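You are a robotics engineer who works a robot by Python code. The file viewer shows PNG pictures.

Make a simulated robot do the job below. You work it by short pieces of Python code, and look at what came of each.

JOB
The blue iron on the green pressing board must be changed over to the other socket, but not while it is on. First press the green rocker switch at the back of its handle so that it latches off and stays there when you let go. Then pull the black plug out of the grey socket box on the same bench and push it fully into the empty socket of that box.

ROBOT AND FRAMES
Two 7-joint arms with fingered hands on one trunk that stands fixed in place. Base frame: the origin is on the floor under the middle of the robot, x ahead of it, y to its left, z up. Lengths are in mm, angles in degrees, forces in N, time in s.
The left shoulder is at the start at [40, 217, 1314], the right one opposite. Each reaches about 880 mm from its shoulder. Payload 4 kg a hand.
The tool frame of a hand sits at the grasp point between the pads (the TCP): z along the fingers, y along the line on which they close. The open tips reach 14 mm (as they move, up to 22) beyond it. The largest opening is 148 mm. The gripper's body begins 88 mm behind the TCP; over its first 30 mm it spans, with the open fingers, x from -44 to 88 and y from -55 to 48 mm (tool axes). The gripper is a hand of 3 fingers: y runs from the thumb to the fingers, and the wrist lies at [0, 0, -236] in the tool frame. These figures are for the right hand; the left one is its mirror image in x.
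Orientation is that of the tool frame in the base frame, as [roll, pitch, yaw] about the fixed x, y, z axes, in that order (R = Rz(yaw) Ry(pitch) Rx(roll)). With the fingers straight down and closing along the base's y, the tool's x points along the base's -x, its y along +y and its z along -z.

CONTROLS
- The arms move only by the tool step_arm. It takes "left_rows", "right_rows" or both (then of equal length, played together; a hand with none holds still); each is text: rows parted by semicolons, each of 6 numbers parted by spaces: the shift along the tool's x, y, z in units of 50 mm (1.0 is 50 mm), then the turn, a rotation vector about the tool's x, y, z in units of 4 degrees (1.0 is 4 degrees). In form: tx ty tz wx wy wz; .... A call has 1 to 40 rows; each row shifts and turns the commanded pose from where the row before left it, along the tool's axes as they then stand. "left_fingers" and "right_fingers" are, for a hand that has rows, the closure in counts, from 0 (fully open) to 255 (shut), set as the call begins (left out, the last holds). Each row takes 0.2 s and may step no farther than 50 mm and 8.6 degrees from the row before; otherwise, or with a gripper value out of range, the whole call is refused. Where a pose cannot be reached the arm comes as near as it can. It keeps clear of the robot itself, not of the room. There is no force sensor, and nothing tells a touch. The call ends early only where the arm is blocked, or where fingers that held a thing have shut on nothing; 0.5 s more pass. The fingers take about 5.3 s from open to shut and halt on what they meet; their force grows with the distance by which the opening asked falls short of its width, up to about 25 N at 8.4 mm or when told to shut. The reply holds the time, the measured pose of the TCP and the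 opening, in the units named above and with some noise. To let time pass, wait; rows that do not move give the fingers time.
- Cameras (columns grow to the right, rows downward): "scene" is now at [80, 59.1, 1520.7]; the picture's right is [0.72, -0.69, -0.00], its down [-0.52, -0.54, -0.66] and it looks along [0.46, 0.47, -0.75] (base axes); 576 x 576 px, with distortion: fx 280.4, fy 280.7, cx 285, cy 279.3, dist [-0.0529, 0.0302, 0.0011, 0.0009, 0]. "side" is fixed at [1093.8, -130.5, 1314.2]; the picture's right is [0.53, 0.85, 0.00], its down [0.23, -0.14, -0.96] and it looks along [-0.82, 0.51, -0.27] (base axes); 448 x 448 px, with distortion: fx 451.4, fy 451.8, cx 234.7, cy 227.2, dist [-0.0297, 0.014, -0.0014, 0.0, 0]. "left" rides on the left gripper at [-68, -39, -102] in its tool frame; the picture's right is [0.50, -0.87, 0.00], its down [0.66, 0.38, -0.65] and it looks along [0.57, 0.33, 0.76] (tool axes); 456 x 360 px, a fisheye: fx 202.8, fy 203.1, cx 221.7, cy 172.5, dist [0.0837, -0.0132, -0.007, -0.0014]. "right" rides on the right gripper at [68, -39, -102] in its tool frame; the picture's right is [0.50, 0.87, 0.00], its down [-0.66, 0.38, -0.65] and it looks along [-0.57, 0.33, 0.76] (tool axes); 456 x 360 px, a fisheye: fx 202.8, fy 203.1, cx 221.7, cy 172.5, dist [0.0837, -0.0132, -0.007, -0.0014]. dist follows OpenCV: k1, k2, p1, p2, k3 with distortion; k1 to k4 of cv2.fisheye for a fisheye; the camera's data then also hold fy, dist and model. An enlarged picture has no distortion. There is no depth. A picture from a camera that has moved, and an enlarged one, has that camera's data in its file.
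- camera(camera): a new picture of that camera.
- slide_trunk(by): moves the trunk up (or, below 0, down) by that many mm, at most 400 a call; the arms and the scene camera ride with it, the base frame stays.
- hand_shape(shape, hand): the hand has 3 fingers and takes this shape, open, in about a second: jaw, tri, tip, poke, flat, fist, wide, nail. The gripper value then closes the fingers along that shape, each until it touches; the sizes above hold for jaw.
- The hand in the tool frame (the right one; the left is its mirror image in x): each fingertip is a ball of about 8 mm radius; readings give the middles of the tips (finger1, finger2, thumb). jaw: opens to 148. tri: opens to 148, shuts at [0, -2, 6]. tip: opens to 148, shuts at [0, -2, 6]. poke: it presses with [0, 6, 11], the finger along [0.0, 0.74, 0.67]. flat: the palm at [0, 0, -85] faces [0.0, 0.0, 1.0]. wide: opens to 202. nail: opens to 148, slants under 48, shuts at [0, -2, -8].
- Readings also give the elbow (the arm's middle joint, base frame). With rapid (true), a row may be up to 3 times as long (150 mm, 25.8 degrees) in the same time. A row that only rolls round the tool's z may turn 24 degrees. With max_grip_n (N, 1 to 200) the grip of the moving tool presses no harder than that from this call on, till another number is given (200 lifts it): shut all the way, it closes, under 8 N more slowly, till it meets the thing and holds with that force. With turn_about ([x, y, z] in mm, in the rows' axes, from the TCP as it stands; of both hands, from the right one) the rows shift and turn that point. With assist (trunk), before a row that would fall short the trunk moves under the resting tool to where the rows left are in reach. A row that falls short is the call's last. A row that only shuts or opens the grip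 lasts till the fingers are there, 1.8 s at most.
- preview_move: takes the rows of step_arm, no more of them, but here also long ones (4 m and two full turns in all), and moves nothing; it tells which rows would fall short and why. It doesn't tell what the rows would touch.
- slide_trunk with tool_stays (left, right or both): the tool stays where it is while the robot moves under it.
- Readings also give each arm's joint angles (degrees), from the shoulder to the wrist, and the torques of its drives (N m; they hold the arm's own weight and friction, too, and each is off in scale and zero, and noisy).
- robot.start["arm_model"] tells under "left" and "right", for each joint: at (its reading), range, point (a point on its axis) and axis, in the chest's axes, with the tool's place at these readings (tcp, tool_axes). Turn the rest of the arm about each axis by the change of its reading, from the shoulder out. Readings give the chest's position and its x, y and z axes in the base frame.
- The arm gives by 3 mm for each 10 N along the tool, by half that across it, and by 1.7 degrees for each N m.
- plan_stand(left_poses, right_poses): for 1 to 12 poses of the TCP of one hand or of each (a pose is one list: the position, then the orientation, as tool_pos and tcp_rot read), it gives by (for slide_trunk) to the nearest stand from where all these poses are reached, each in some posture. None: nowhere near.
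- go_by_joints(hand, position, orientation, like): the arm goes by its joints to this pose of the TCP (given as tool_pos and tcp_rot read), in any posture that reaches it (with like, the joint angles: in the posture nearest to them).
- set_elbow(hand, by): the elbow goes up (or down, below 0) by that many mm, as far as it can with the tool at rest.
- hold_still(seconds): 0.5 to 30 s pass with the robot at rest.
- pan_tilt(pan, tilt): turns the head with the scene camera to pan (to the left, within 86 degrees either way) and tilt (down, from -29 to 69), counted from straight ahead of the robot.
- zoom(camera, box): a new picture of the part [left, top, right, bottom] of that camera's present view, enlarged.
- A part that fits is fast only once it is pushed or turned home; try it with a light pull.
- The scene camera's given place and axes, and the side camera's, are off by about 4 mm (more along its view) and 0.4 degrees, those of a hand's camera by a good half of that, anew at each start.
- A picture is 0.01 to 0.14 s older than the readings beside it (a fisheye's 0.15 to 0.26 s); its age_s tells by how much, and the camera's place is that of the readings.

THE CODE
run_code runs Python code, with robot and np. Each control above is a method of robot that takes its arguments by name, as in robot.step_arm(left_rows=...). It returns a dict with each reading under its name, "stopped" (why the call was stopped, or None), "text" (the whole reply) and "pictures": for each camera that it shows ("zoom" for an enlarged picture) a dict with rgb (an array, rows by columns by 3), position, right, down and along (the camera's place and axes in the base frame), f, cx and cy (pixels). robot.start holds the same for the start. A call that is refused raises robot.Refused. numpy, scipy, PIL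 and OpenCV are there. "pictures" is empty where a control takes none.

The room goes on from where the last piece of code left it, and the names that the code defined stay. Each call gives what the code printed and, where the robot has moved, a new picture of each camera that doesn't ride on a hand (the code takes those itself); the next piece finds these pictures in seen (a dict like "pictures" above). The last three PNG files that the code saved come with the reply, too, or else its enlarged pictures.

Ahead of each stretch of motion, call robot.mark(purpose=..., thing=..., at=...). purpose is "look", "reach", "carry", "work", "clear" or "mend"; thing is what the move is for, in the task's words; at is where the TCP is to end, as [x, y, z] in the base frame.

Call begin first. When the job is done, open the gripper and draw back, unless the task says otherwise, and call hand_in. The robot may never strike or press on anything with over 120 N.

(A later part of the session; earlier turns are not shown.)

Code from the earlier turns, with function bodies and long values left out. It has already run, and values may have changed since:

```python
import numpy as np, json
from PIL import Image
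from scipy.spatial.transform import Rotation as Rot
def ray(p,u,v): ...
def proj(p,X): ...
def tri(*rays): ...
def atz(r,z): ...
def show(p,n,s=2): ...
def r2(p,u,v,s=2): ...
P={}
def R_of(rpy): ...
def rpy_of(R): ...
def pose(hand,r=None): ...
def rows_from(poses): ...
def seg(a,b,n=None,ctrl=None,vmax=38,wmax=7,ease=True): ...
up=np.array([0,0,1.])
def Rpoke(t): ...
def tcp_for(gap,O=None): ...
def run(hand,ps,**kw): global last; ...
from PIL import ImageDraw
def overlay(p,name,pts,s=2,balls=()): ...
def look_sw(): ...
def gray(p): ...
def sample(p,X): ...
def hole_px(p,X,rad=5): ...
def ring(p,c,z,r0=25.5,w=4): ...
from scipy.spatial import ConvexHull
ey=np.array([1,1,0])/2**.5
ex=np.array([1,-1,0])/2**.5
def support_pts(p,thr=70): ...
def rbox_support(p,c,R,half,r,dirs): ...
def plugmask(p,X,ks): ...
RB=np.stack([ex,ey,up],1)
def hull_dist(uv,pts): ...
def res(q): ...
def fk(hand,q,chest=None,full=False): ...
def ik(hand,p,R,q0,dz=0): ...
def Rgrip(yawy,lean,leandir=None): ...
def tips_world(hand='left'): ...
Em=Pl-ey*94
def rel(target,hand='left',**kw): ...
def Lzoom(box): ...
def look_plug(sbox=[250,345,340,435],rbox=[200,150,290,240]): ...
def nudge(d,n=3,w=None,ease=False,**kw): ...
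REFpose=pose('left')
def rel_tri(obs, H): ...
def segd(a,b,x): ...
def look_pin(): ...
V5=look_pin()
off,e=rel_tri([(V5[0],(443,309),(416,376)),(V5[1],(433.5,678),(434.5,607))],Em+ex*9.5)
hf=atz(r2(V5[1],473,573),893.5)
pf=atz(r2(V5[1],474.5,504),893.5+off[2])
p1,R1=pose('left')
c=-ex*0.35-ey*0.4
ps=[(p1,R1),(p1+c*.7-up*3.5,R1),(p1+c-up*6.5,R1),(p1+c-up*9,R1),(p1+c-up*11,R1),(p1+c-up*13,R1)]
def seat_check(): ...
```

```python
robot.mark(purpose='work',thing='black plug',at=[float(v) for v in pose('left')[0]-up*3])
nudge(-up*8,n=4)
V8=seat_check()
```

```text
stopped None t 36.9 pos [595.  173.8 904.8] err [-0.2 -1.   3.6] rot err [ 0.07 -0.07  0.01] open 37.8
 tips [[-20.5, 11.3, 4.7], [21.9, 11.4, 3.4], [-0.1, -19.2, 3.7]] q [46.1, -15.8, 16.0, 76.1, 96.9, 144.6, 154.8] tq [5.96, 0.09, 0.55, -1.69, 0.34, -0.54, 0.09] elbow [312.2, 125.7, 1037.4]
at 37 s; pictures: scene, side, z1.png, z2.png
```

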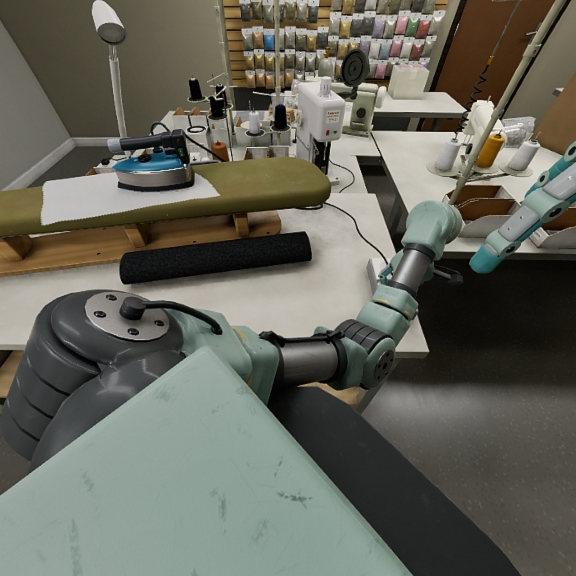

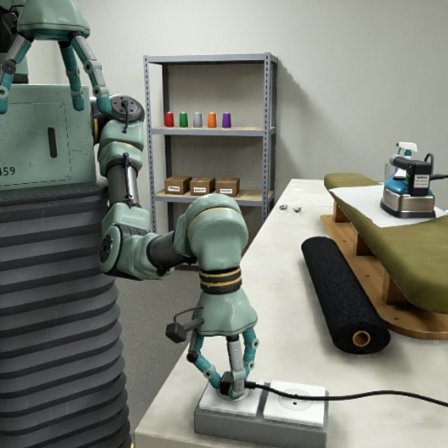

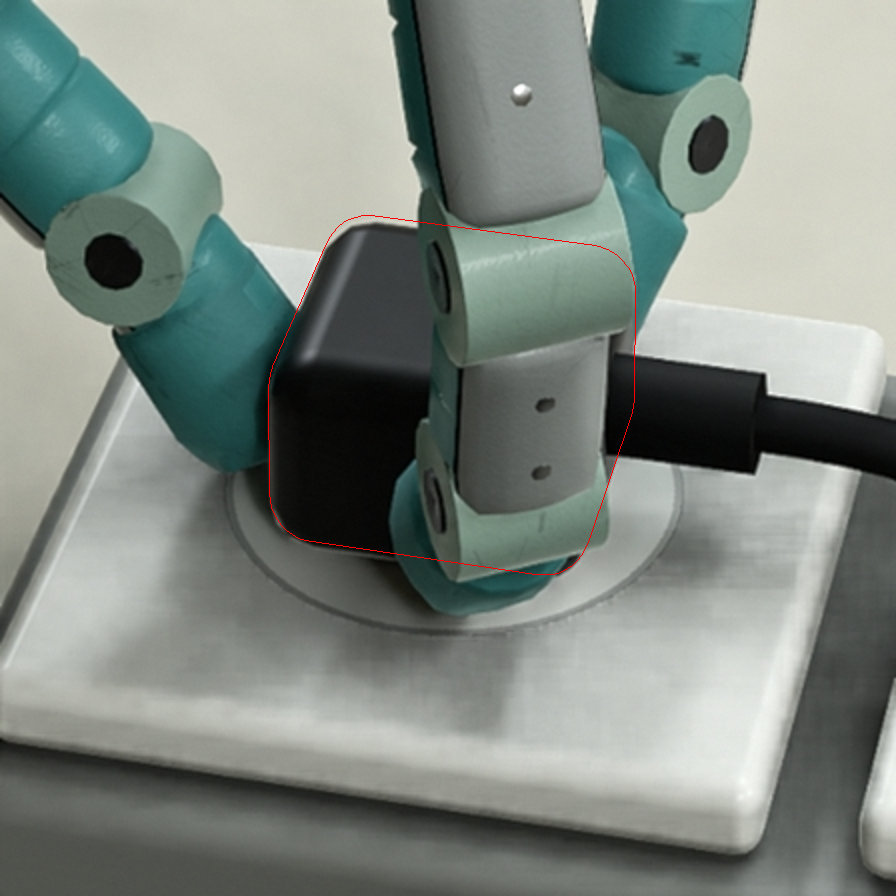

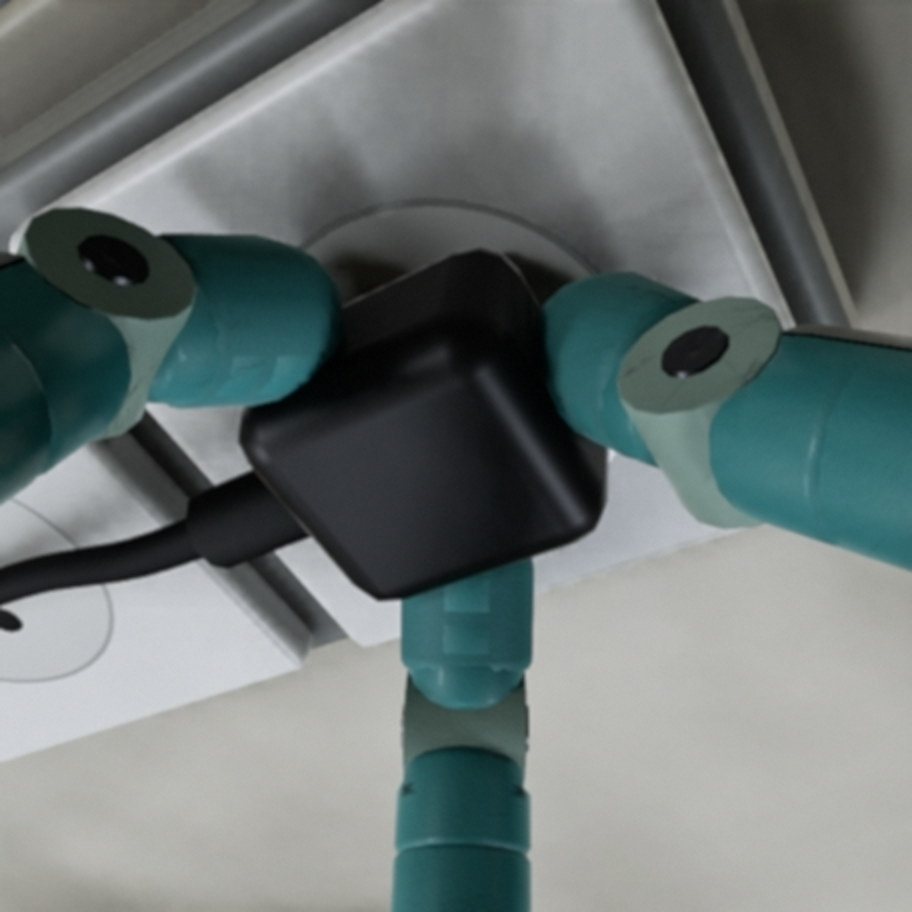

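```python
robot.mark(purpose='work',thing='black plug',at=[float(v) for v in pose('left')[0]+up*2])
nudge(up*18.5,n=5,ease=True)
V9=seat_check()
```

```text
stopped None t 38.3 pos [594.2 173.7 907.1] err [ -0.8  -0.1 -16.2] rot err [-0.35  0.78  0.06] open 36.8
 tips [[-21.7, 9.9, 3.6], [22.0, 9.2, 3.7], [-0.1, -19.2, 3.7]] q [46.2, -16.2, 16.6, 77.2, 93.5, 147.8, 151.3] tq [18.61, -0.89, -2.43, 6.25, -0.65, -0.65, -0.01] elbow [316.0, 120.4, 1037.0]
at 38 s; pictures: scene, side, z1.png, z2.png
```

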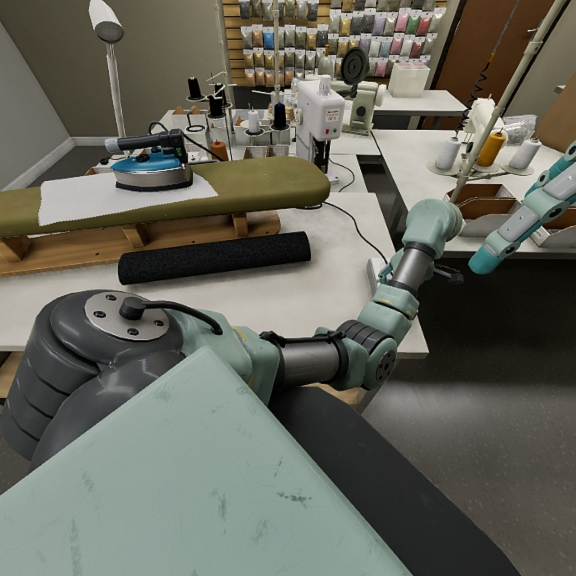

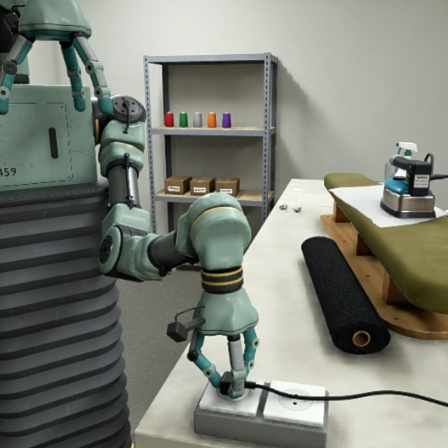

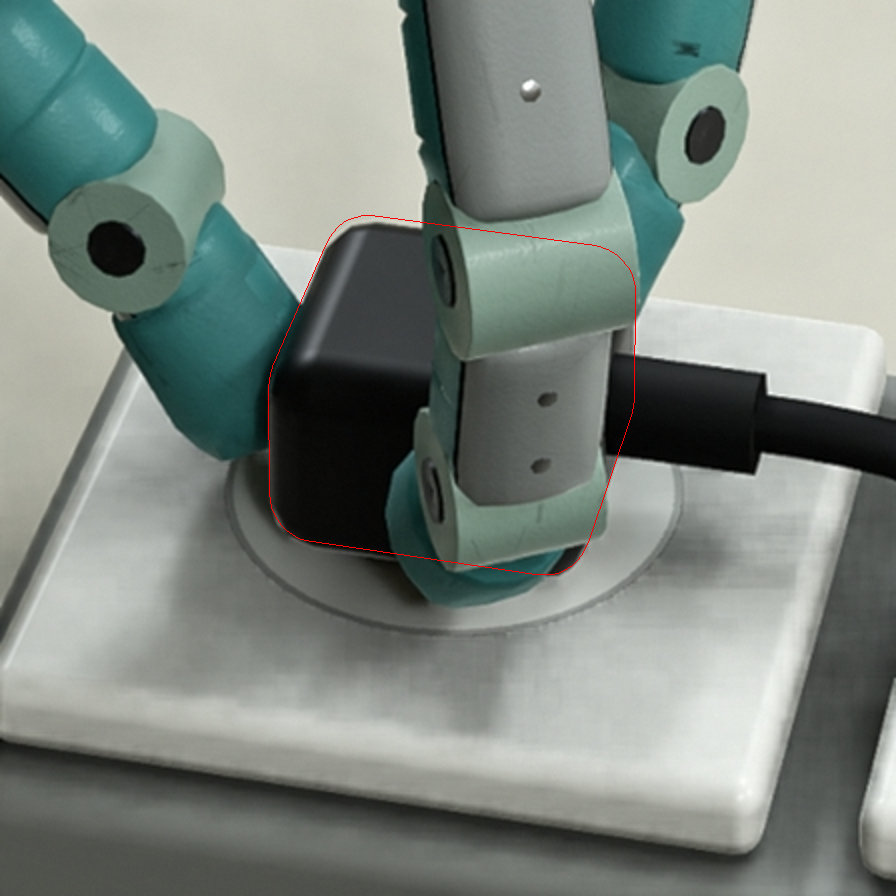

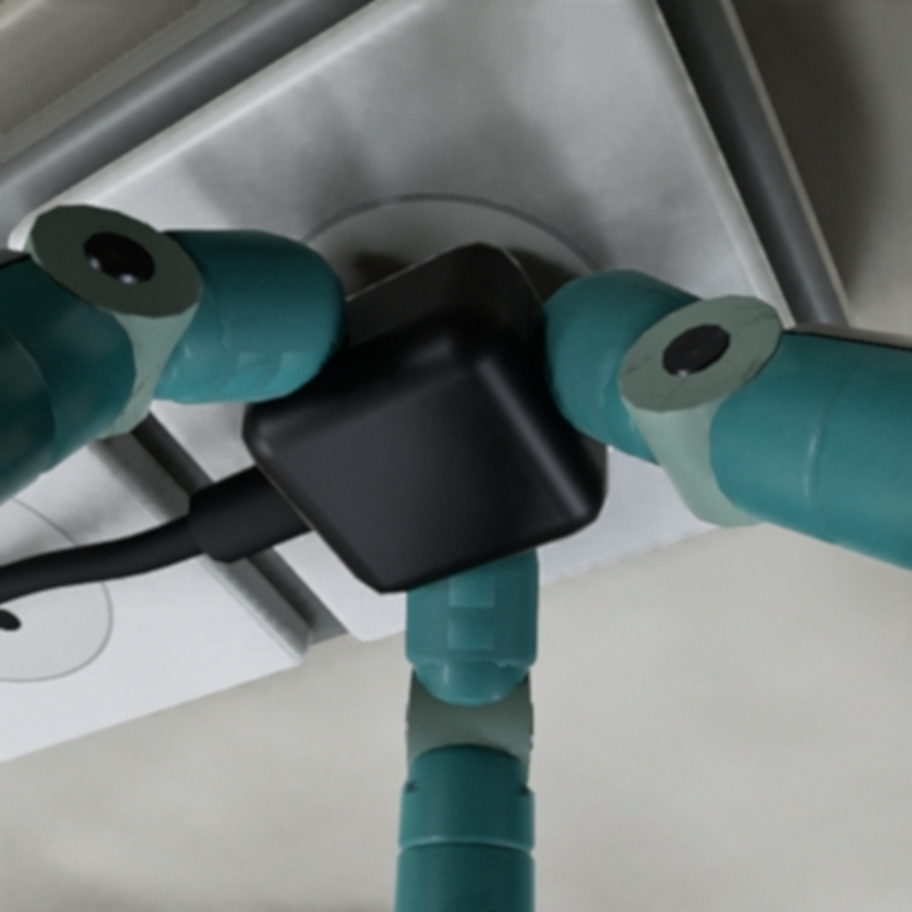

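```python
p1,R1=pose('left')
Rend=Rgrip(45,20,20);gend=p1+up*105+np.array([10,15,0])
ps=seg((p1,R1),(gend,Rend),ctrl=p1+up*60,n=7)
pv=robot.preview_move(left_rows=rows_from(ps))['text'];print(pv)
assert 'every row is in reach' in pv
robot.mark(purpose='clear',thing='black plug',at=[float(v) for v in gend])
last=robot.step_arm(left_rows='0 0 0 0 0 0',left_fingers=145);print(last['left_opening'],last['left_fingertips'],last['stopped'],last['left_tool_pos'])
assert last['left_opening']>52
run('left',ps,left_fingers=60)
V10=seat_check()
A6=robot.zoom(camera='side',box=[370,155,420,205])['pictures']['zoom'];overlay(A6,'z3.png',[P['brown'][0]])
```

```text
every row is in reach
left fingertips at the last pose, as now bent (base frame): [[628.0, 183.0, 1017.0], [598.0, 215.0, 1010.0], [594.0, 179.0, 1005.0]]
63.1 [[-33.6, 19.0, 5.6], [33.9, 20.2, 6.0], [-0.8, -40.4, 5.9]] None [596.0, 177.3, 909.4]
stopped None t 41.4 pos [ 605.7  191.4 1014.1] err [1.5 2.7 2. ] rot err [ 0.25 -0.1   0.07] open 111.5
 tips [[-55.7, 31.5, 6.6], [55.3, 31.5, 5.9], [-0.2, -64.6, 5.7]] q [49.0, -18.1, 12.3, 94.0, 77.3, 159.6, 135.2] tq [16.87, -3.29, -2.31, 4.11, -0.11, -0.03, -0.02] elbow [322.1, 109.4, 1051.8]
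at 41 s; pictures: scene, side, z1.png, z2.png, z3.png
```

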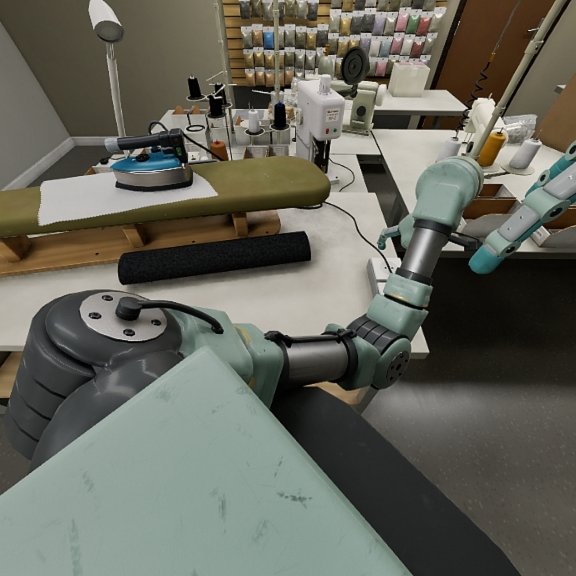

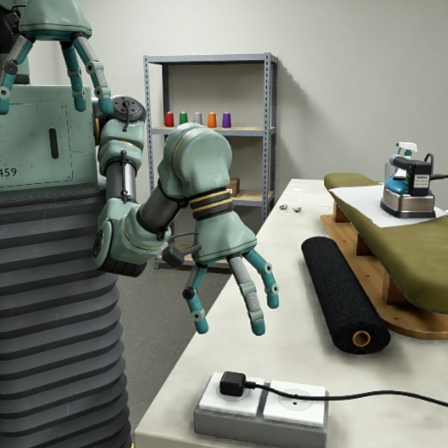

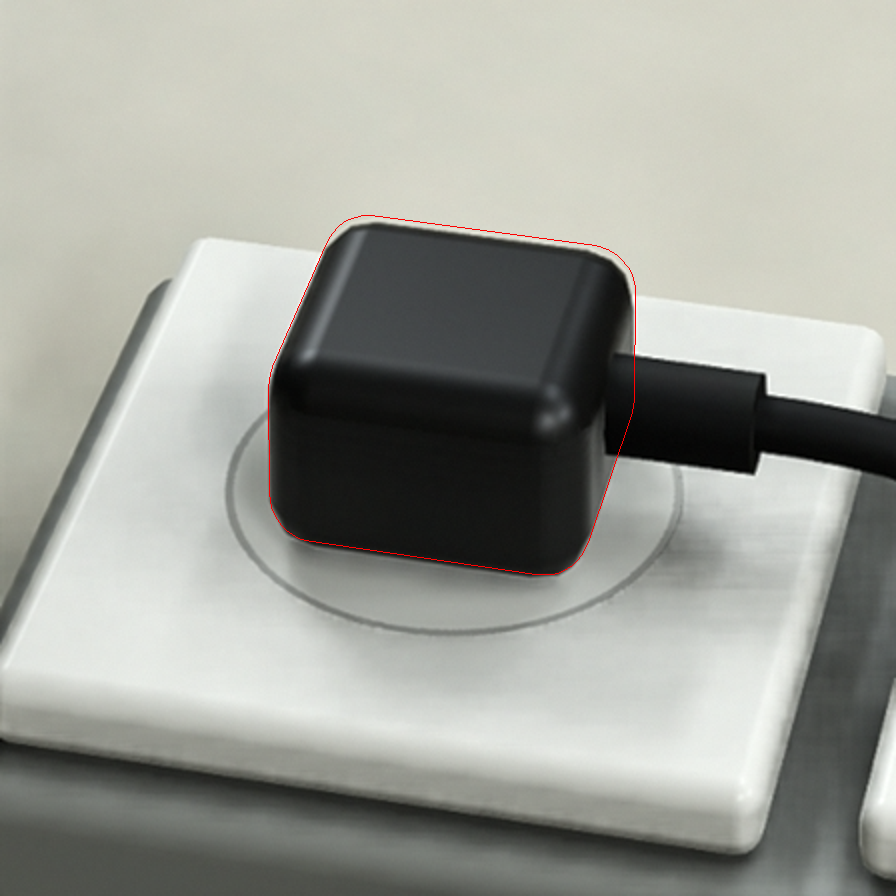

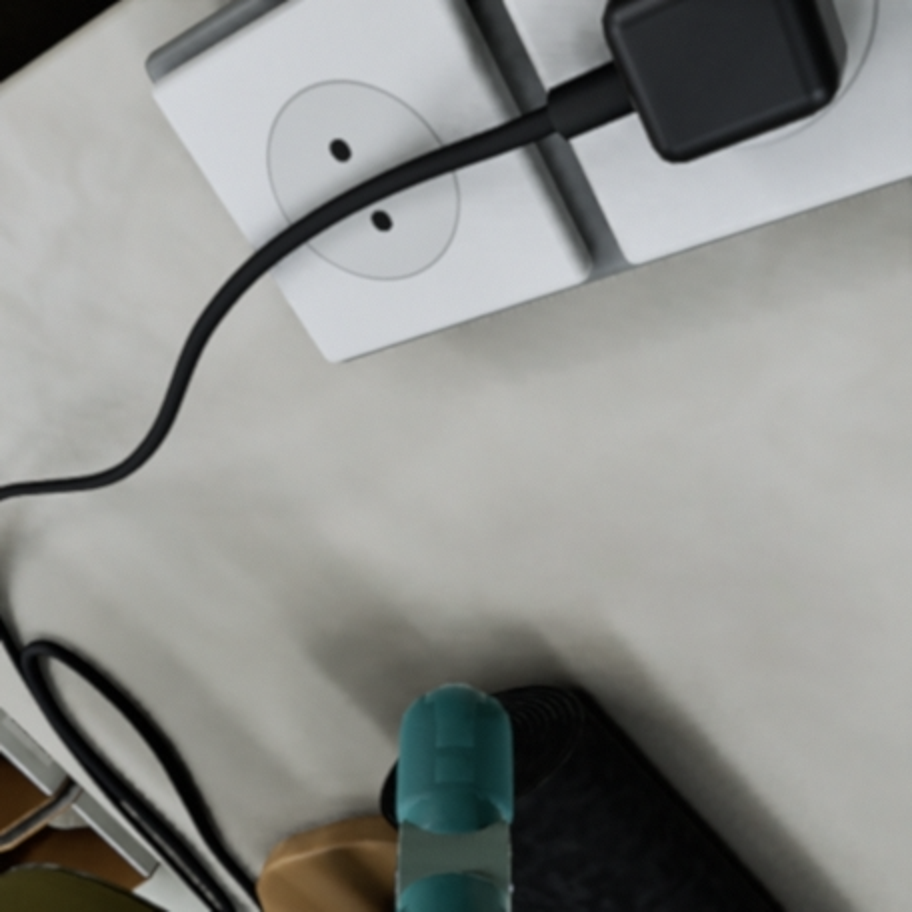

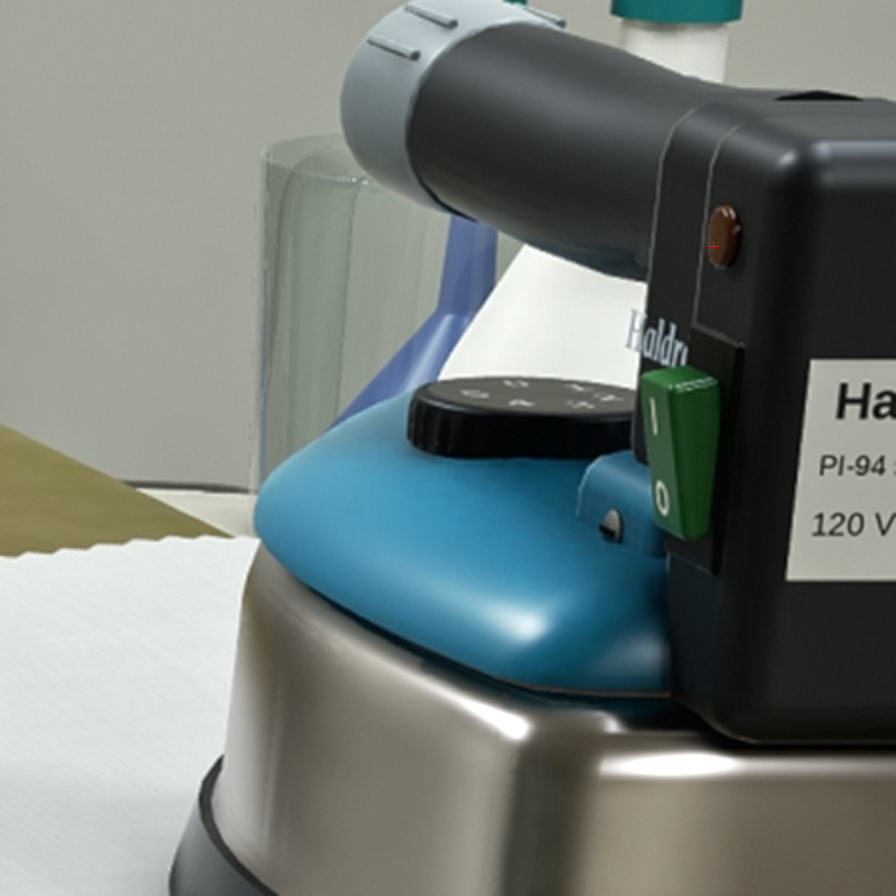

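Request:
hand_in()

```text
Handed in.
```

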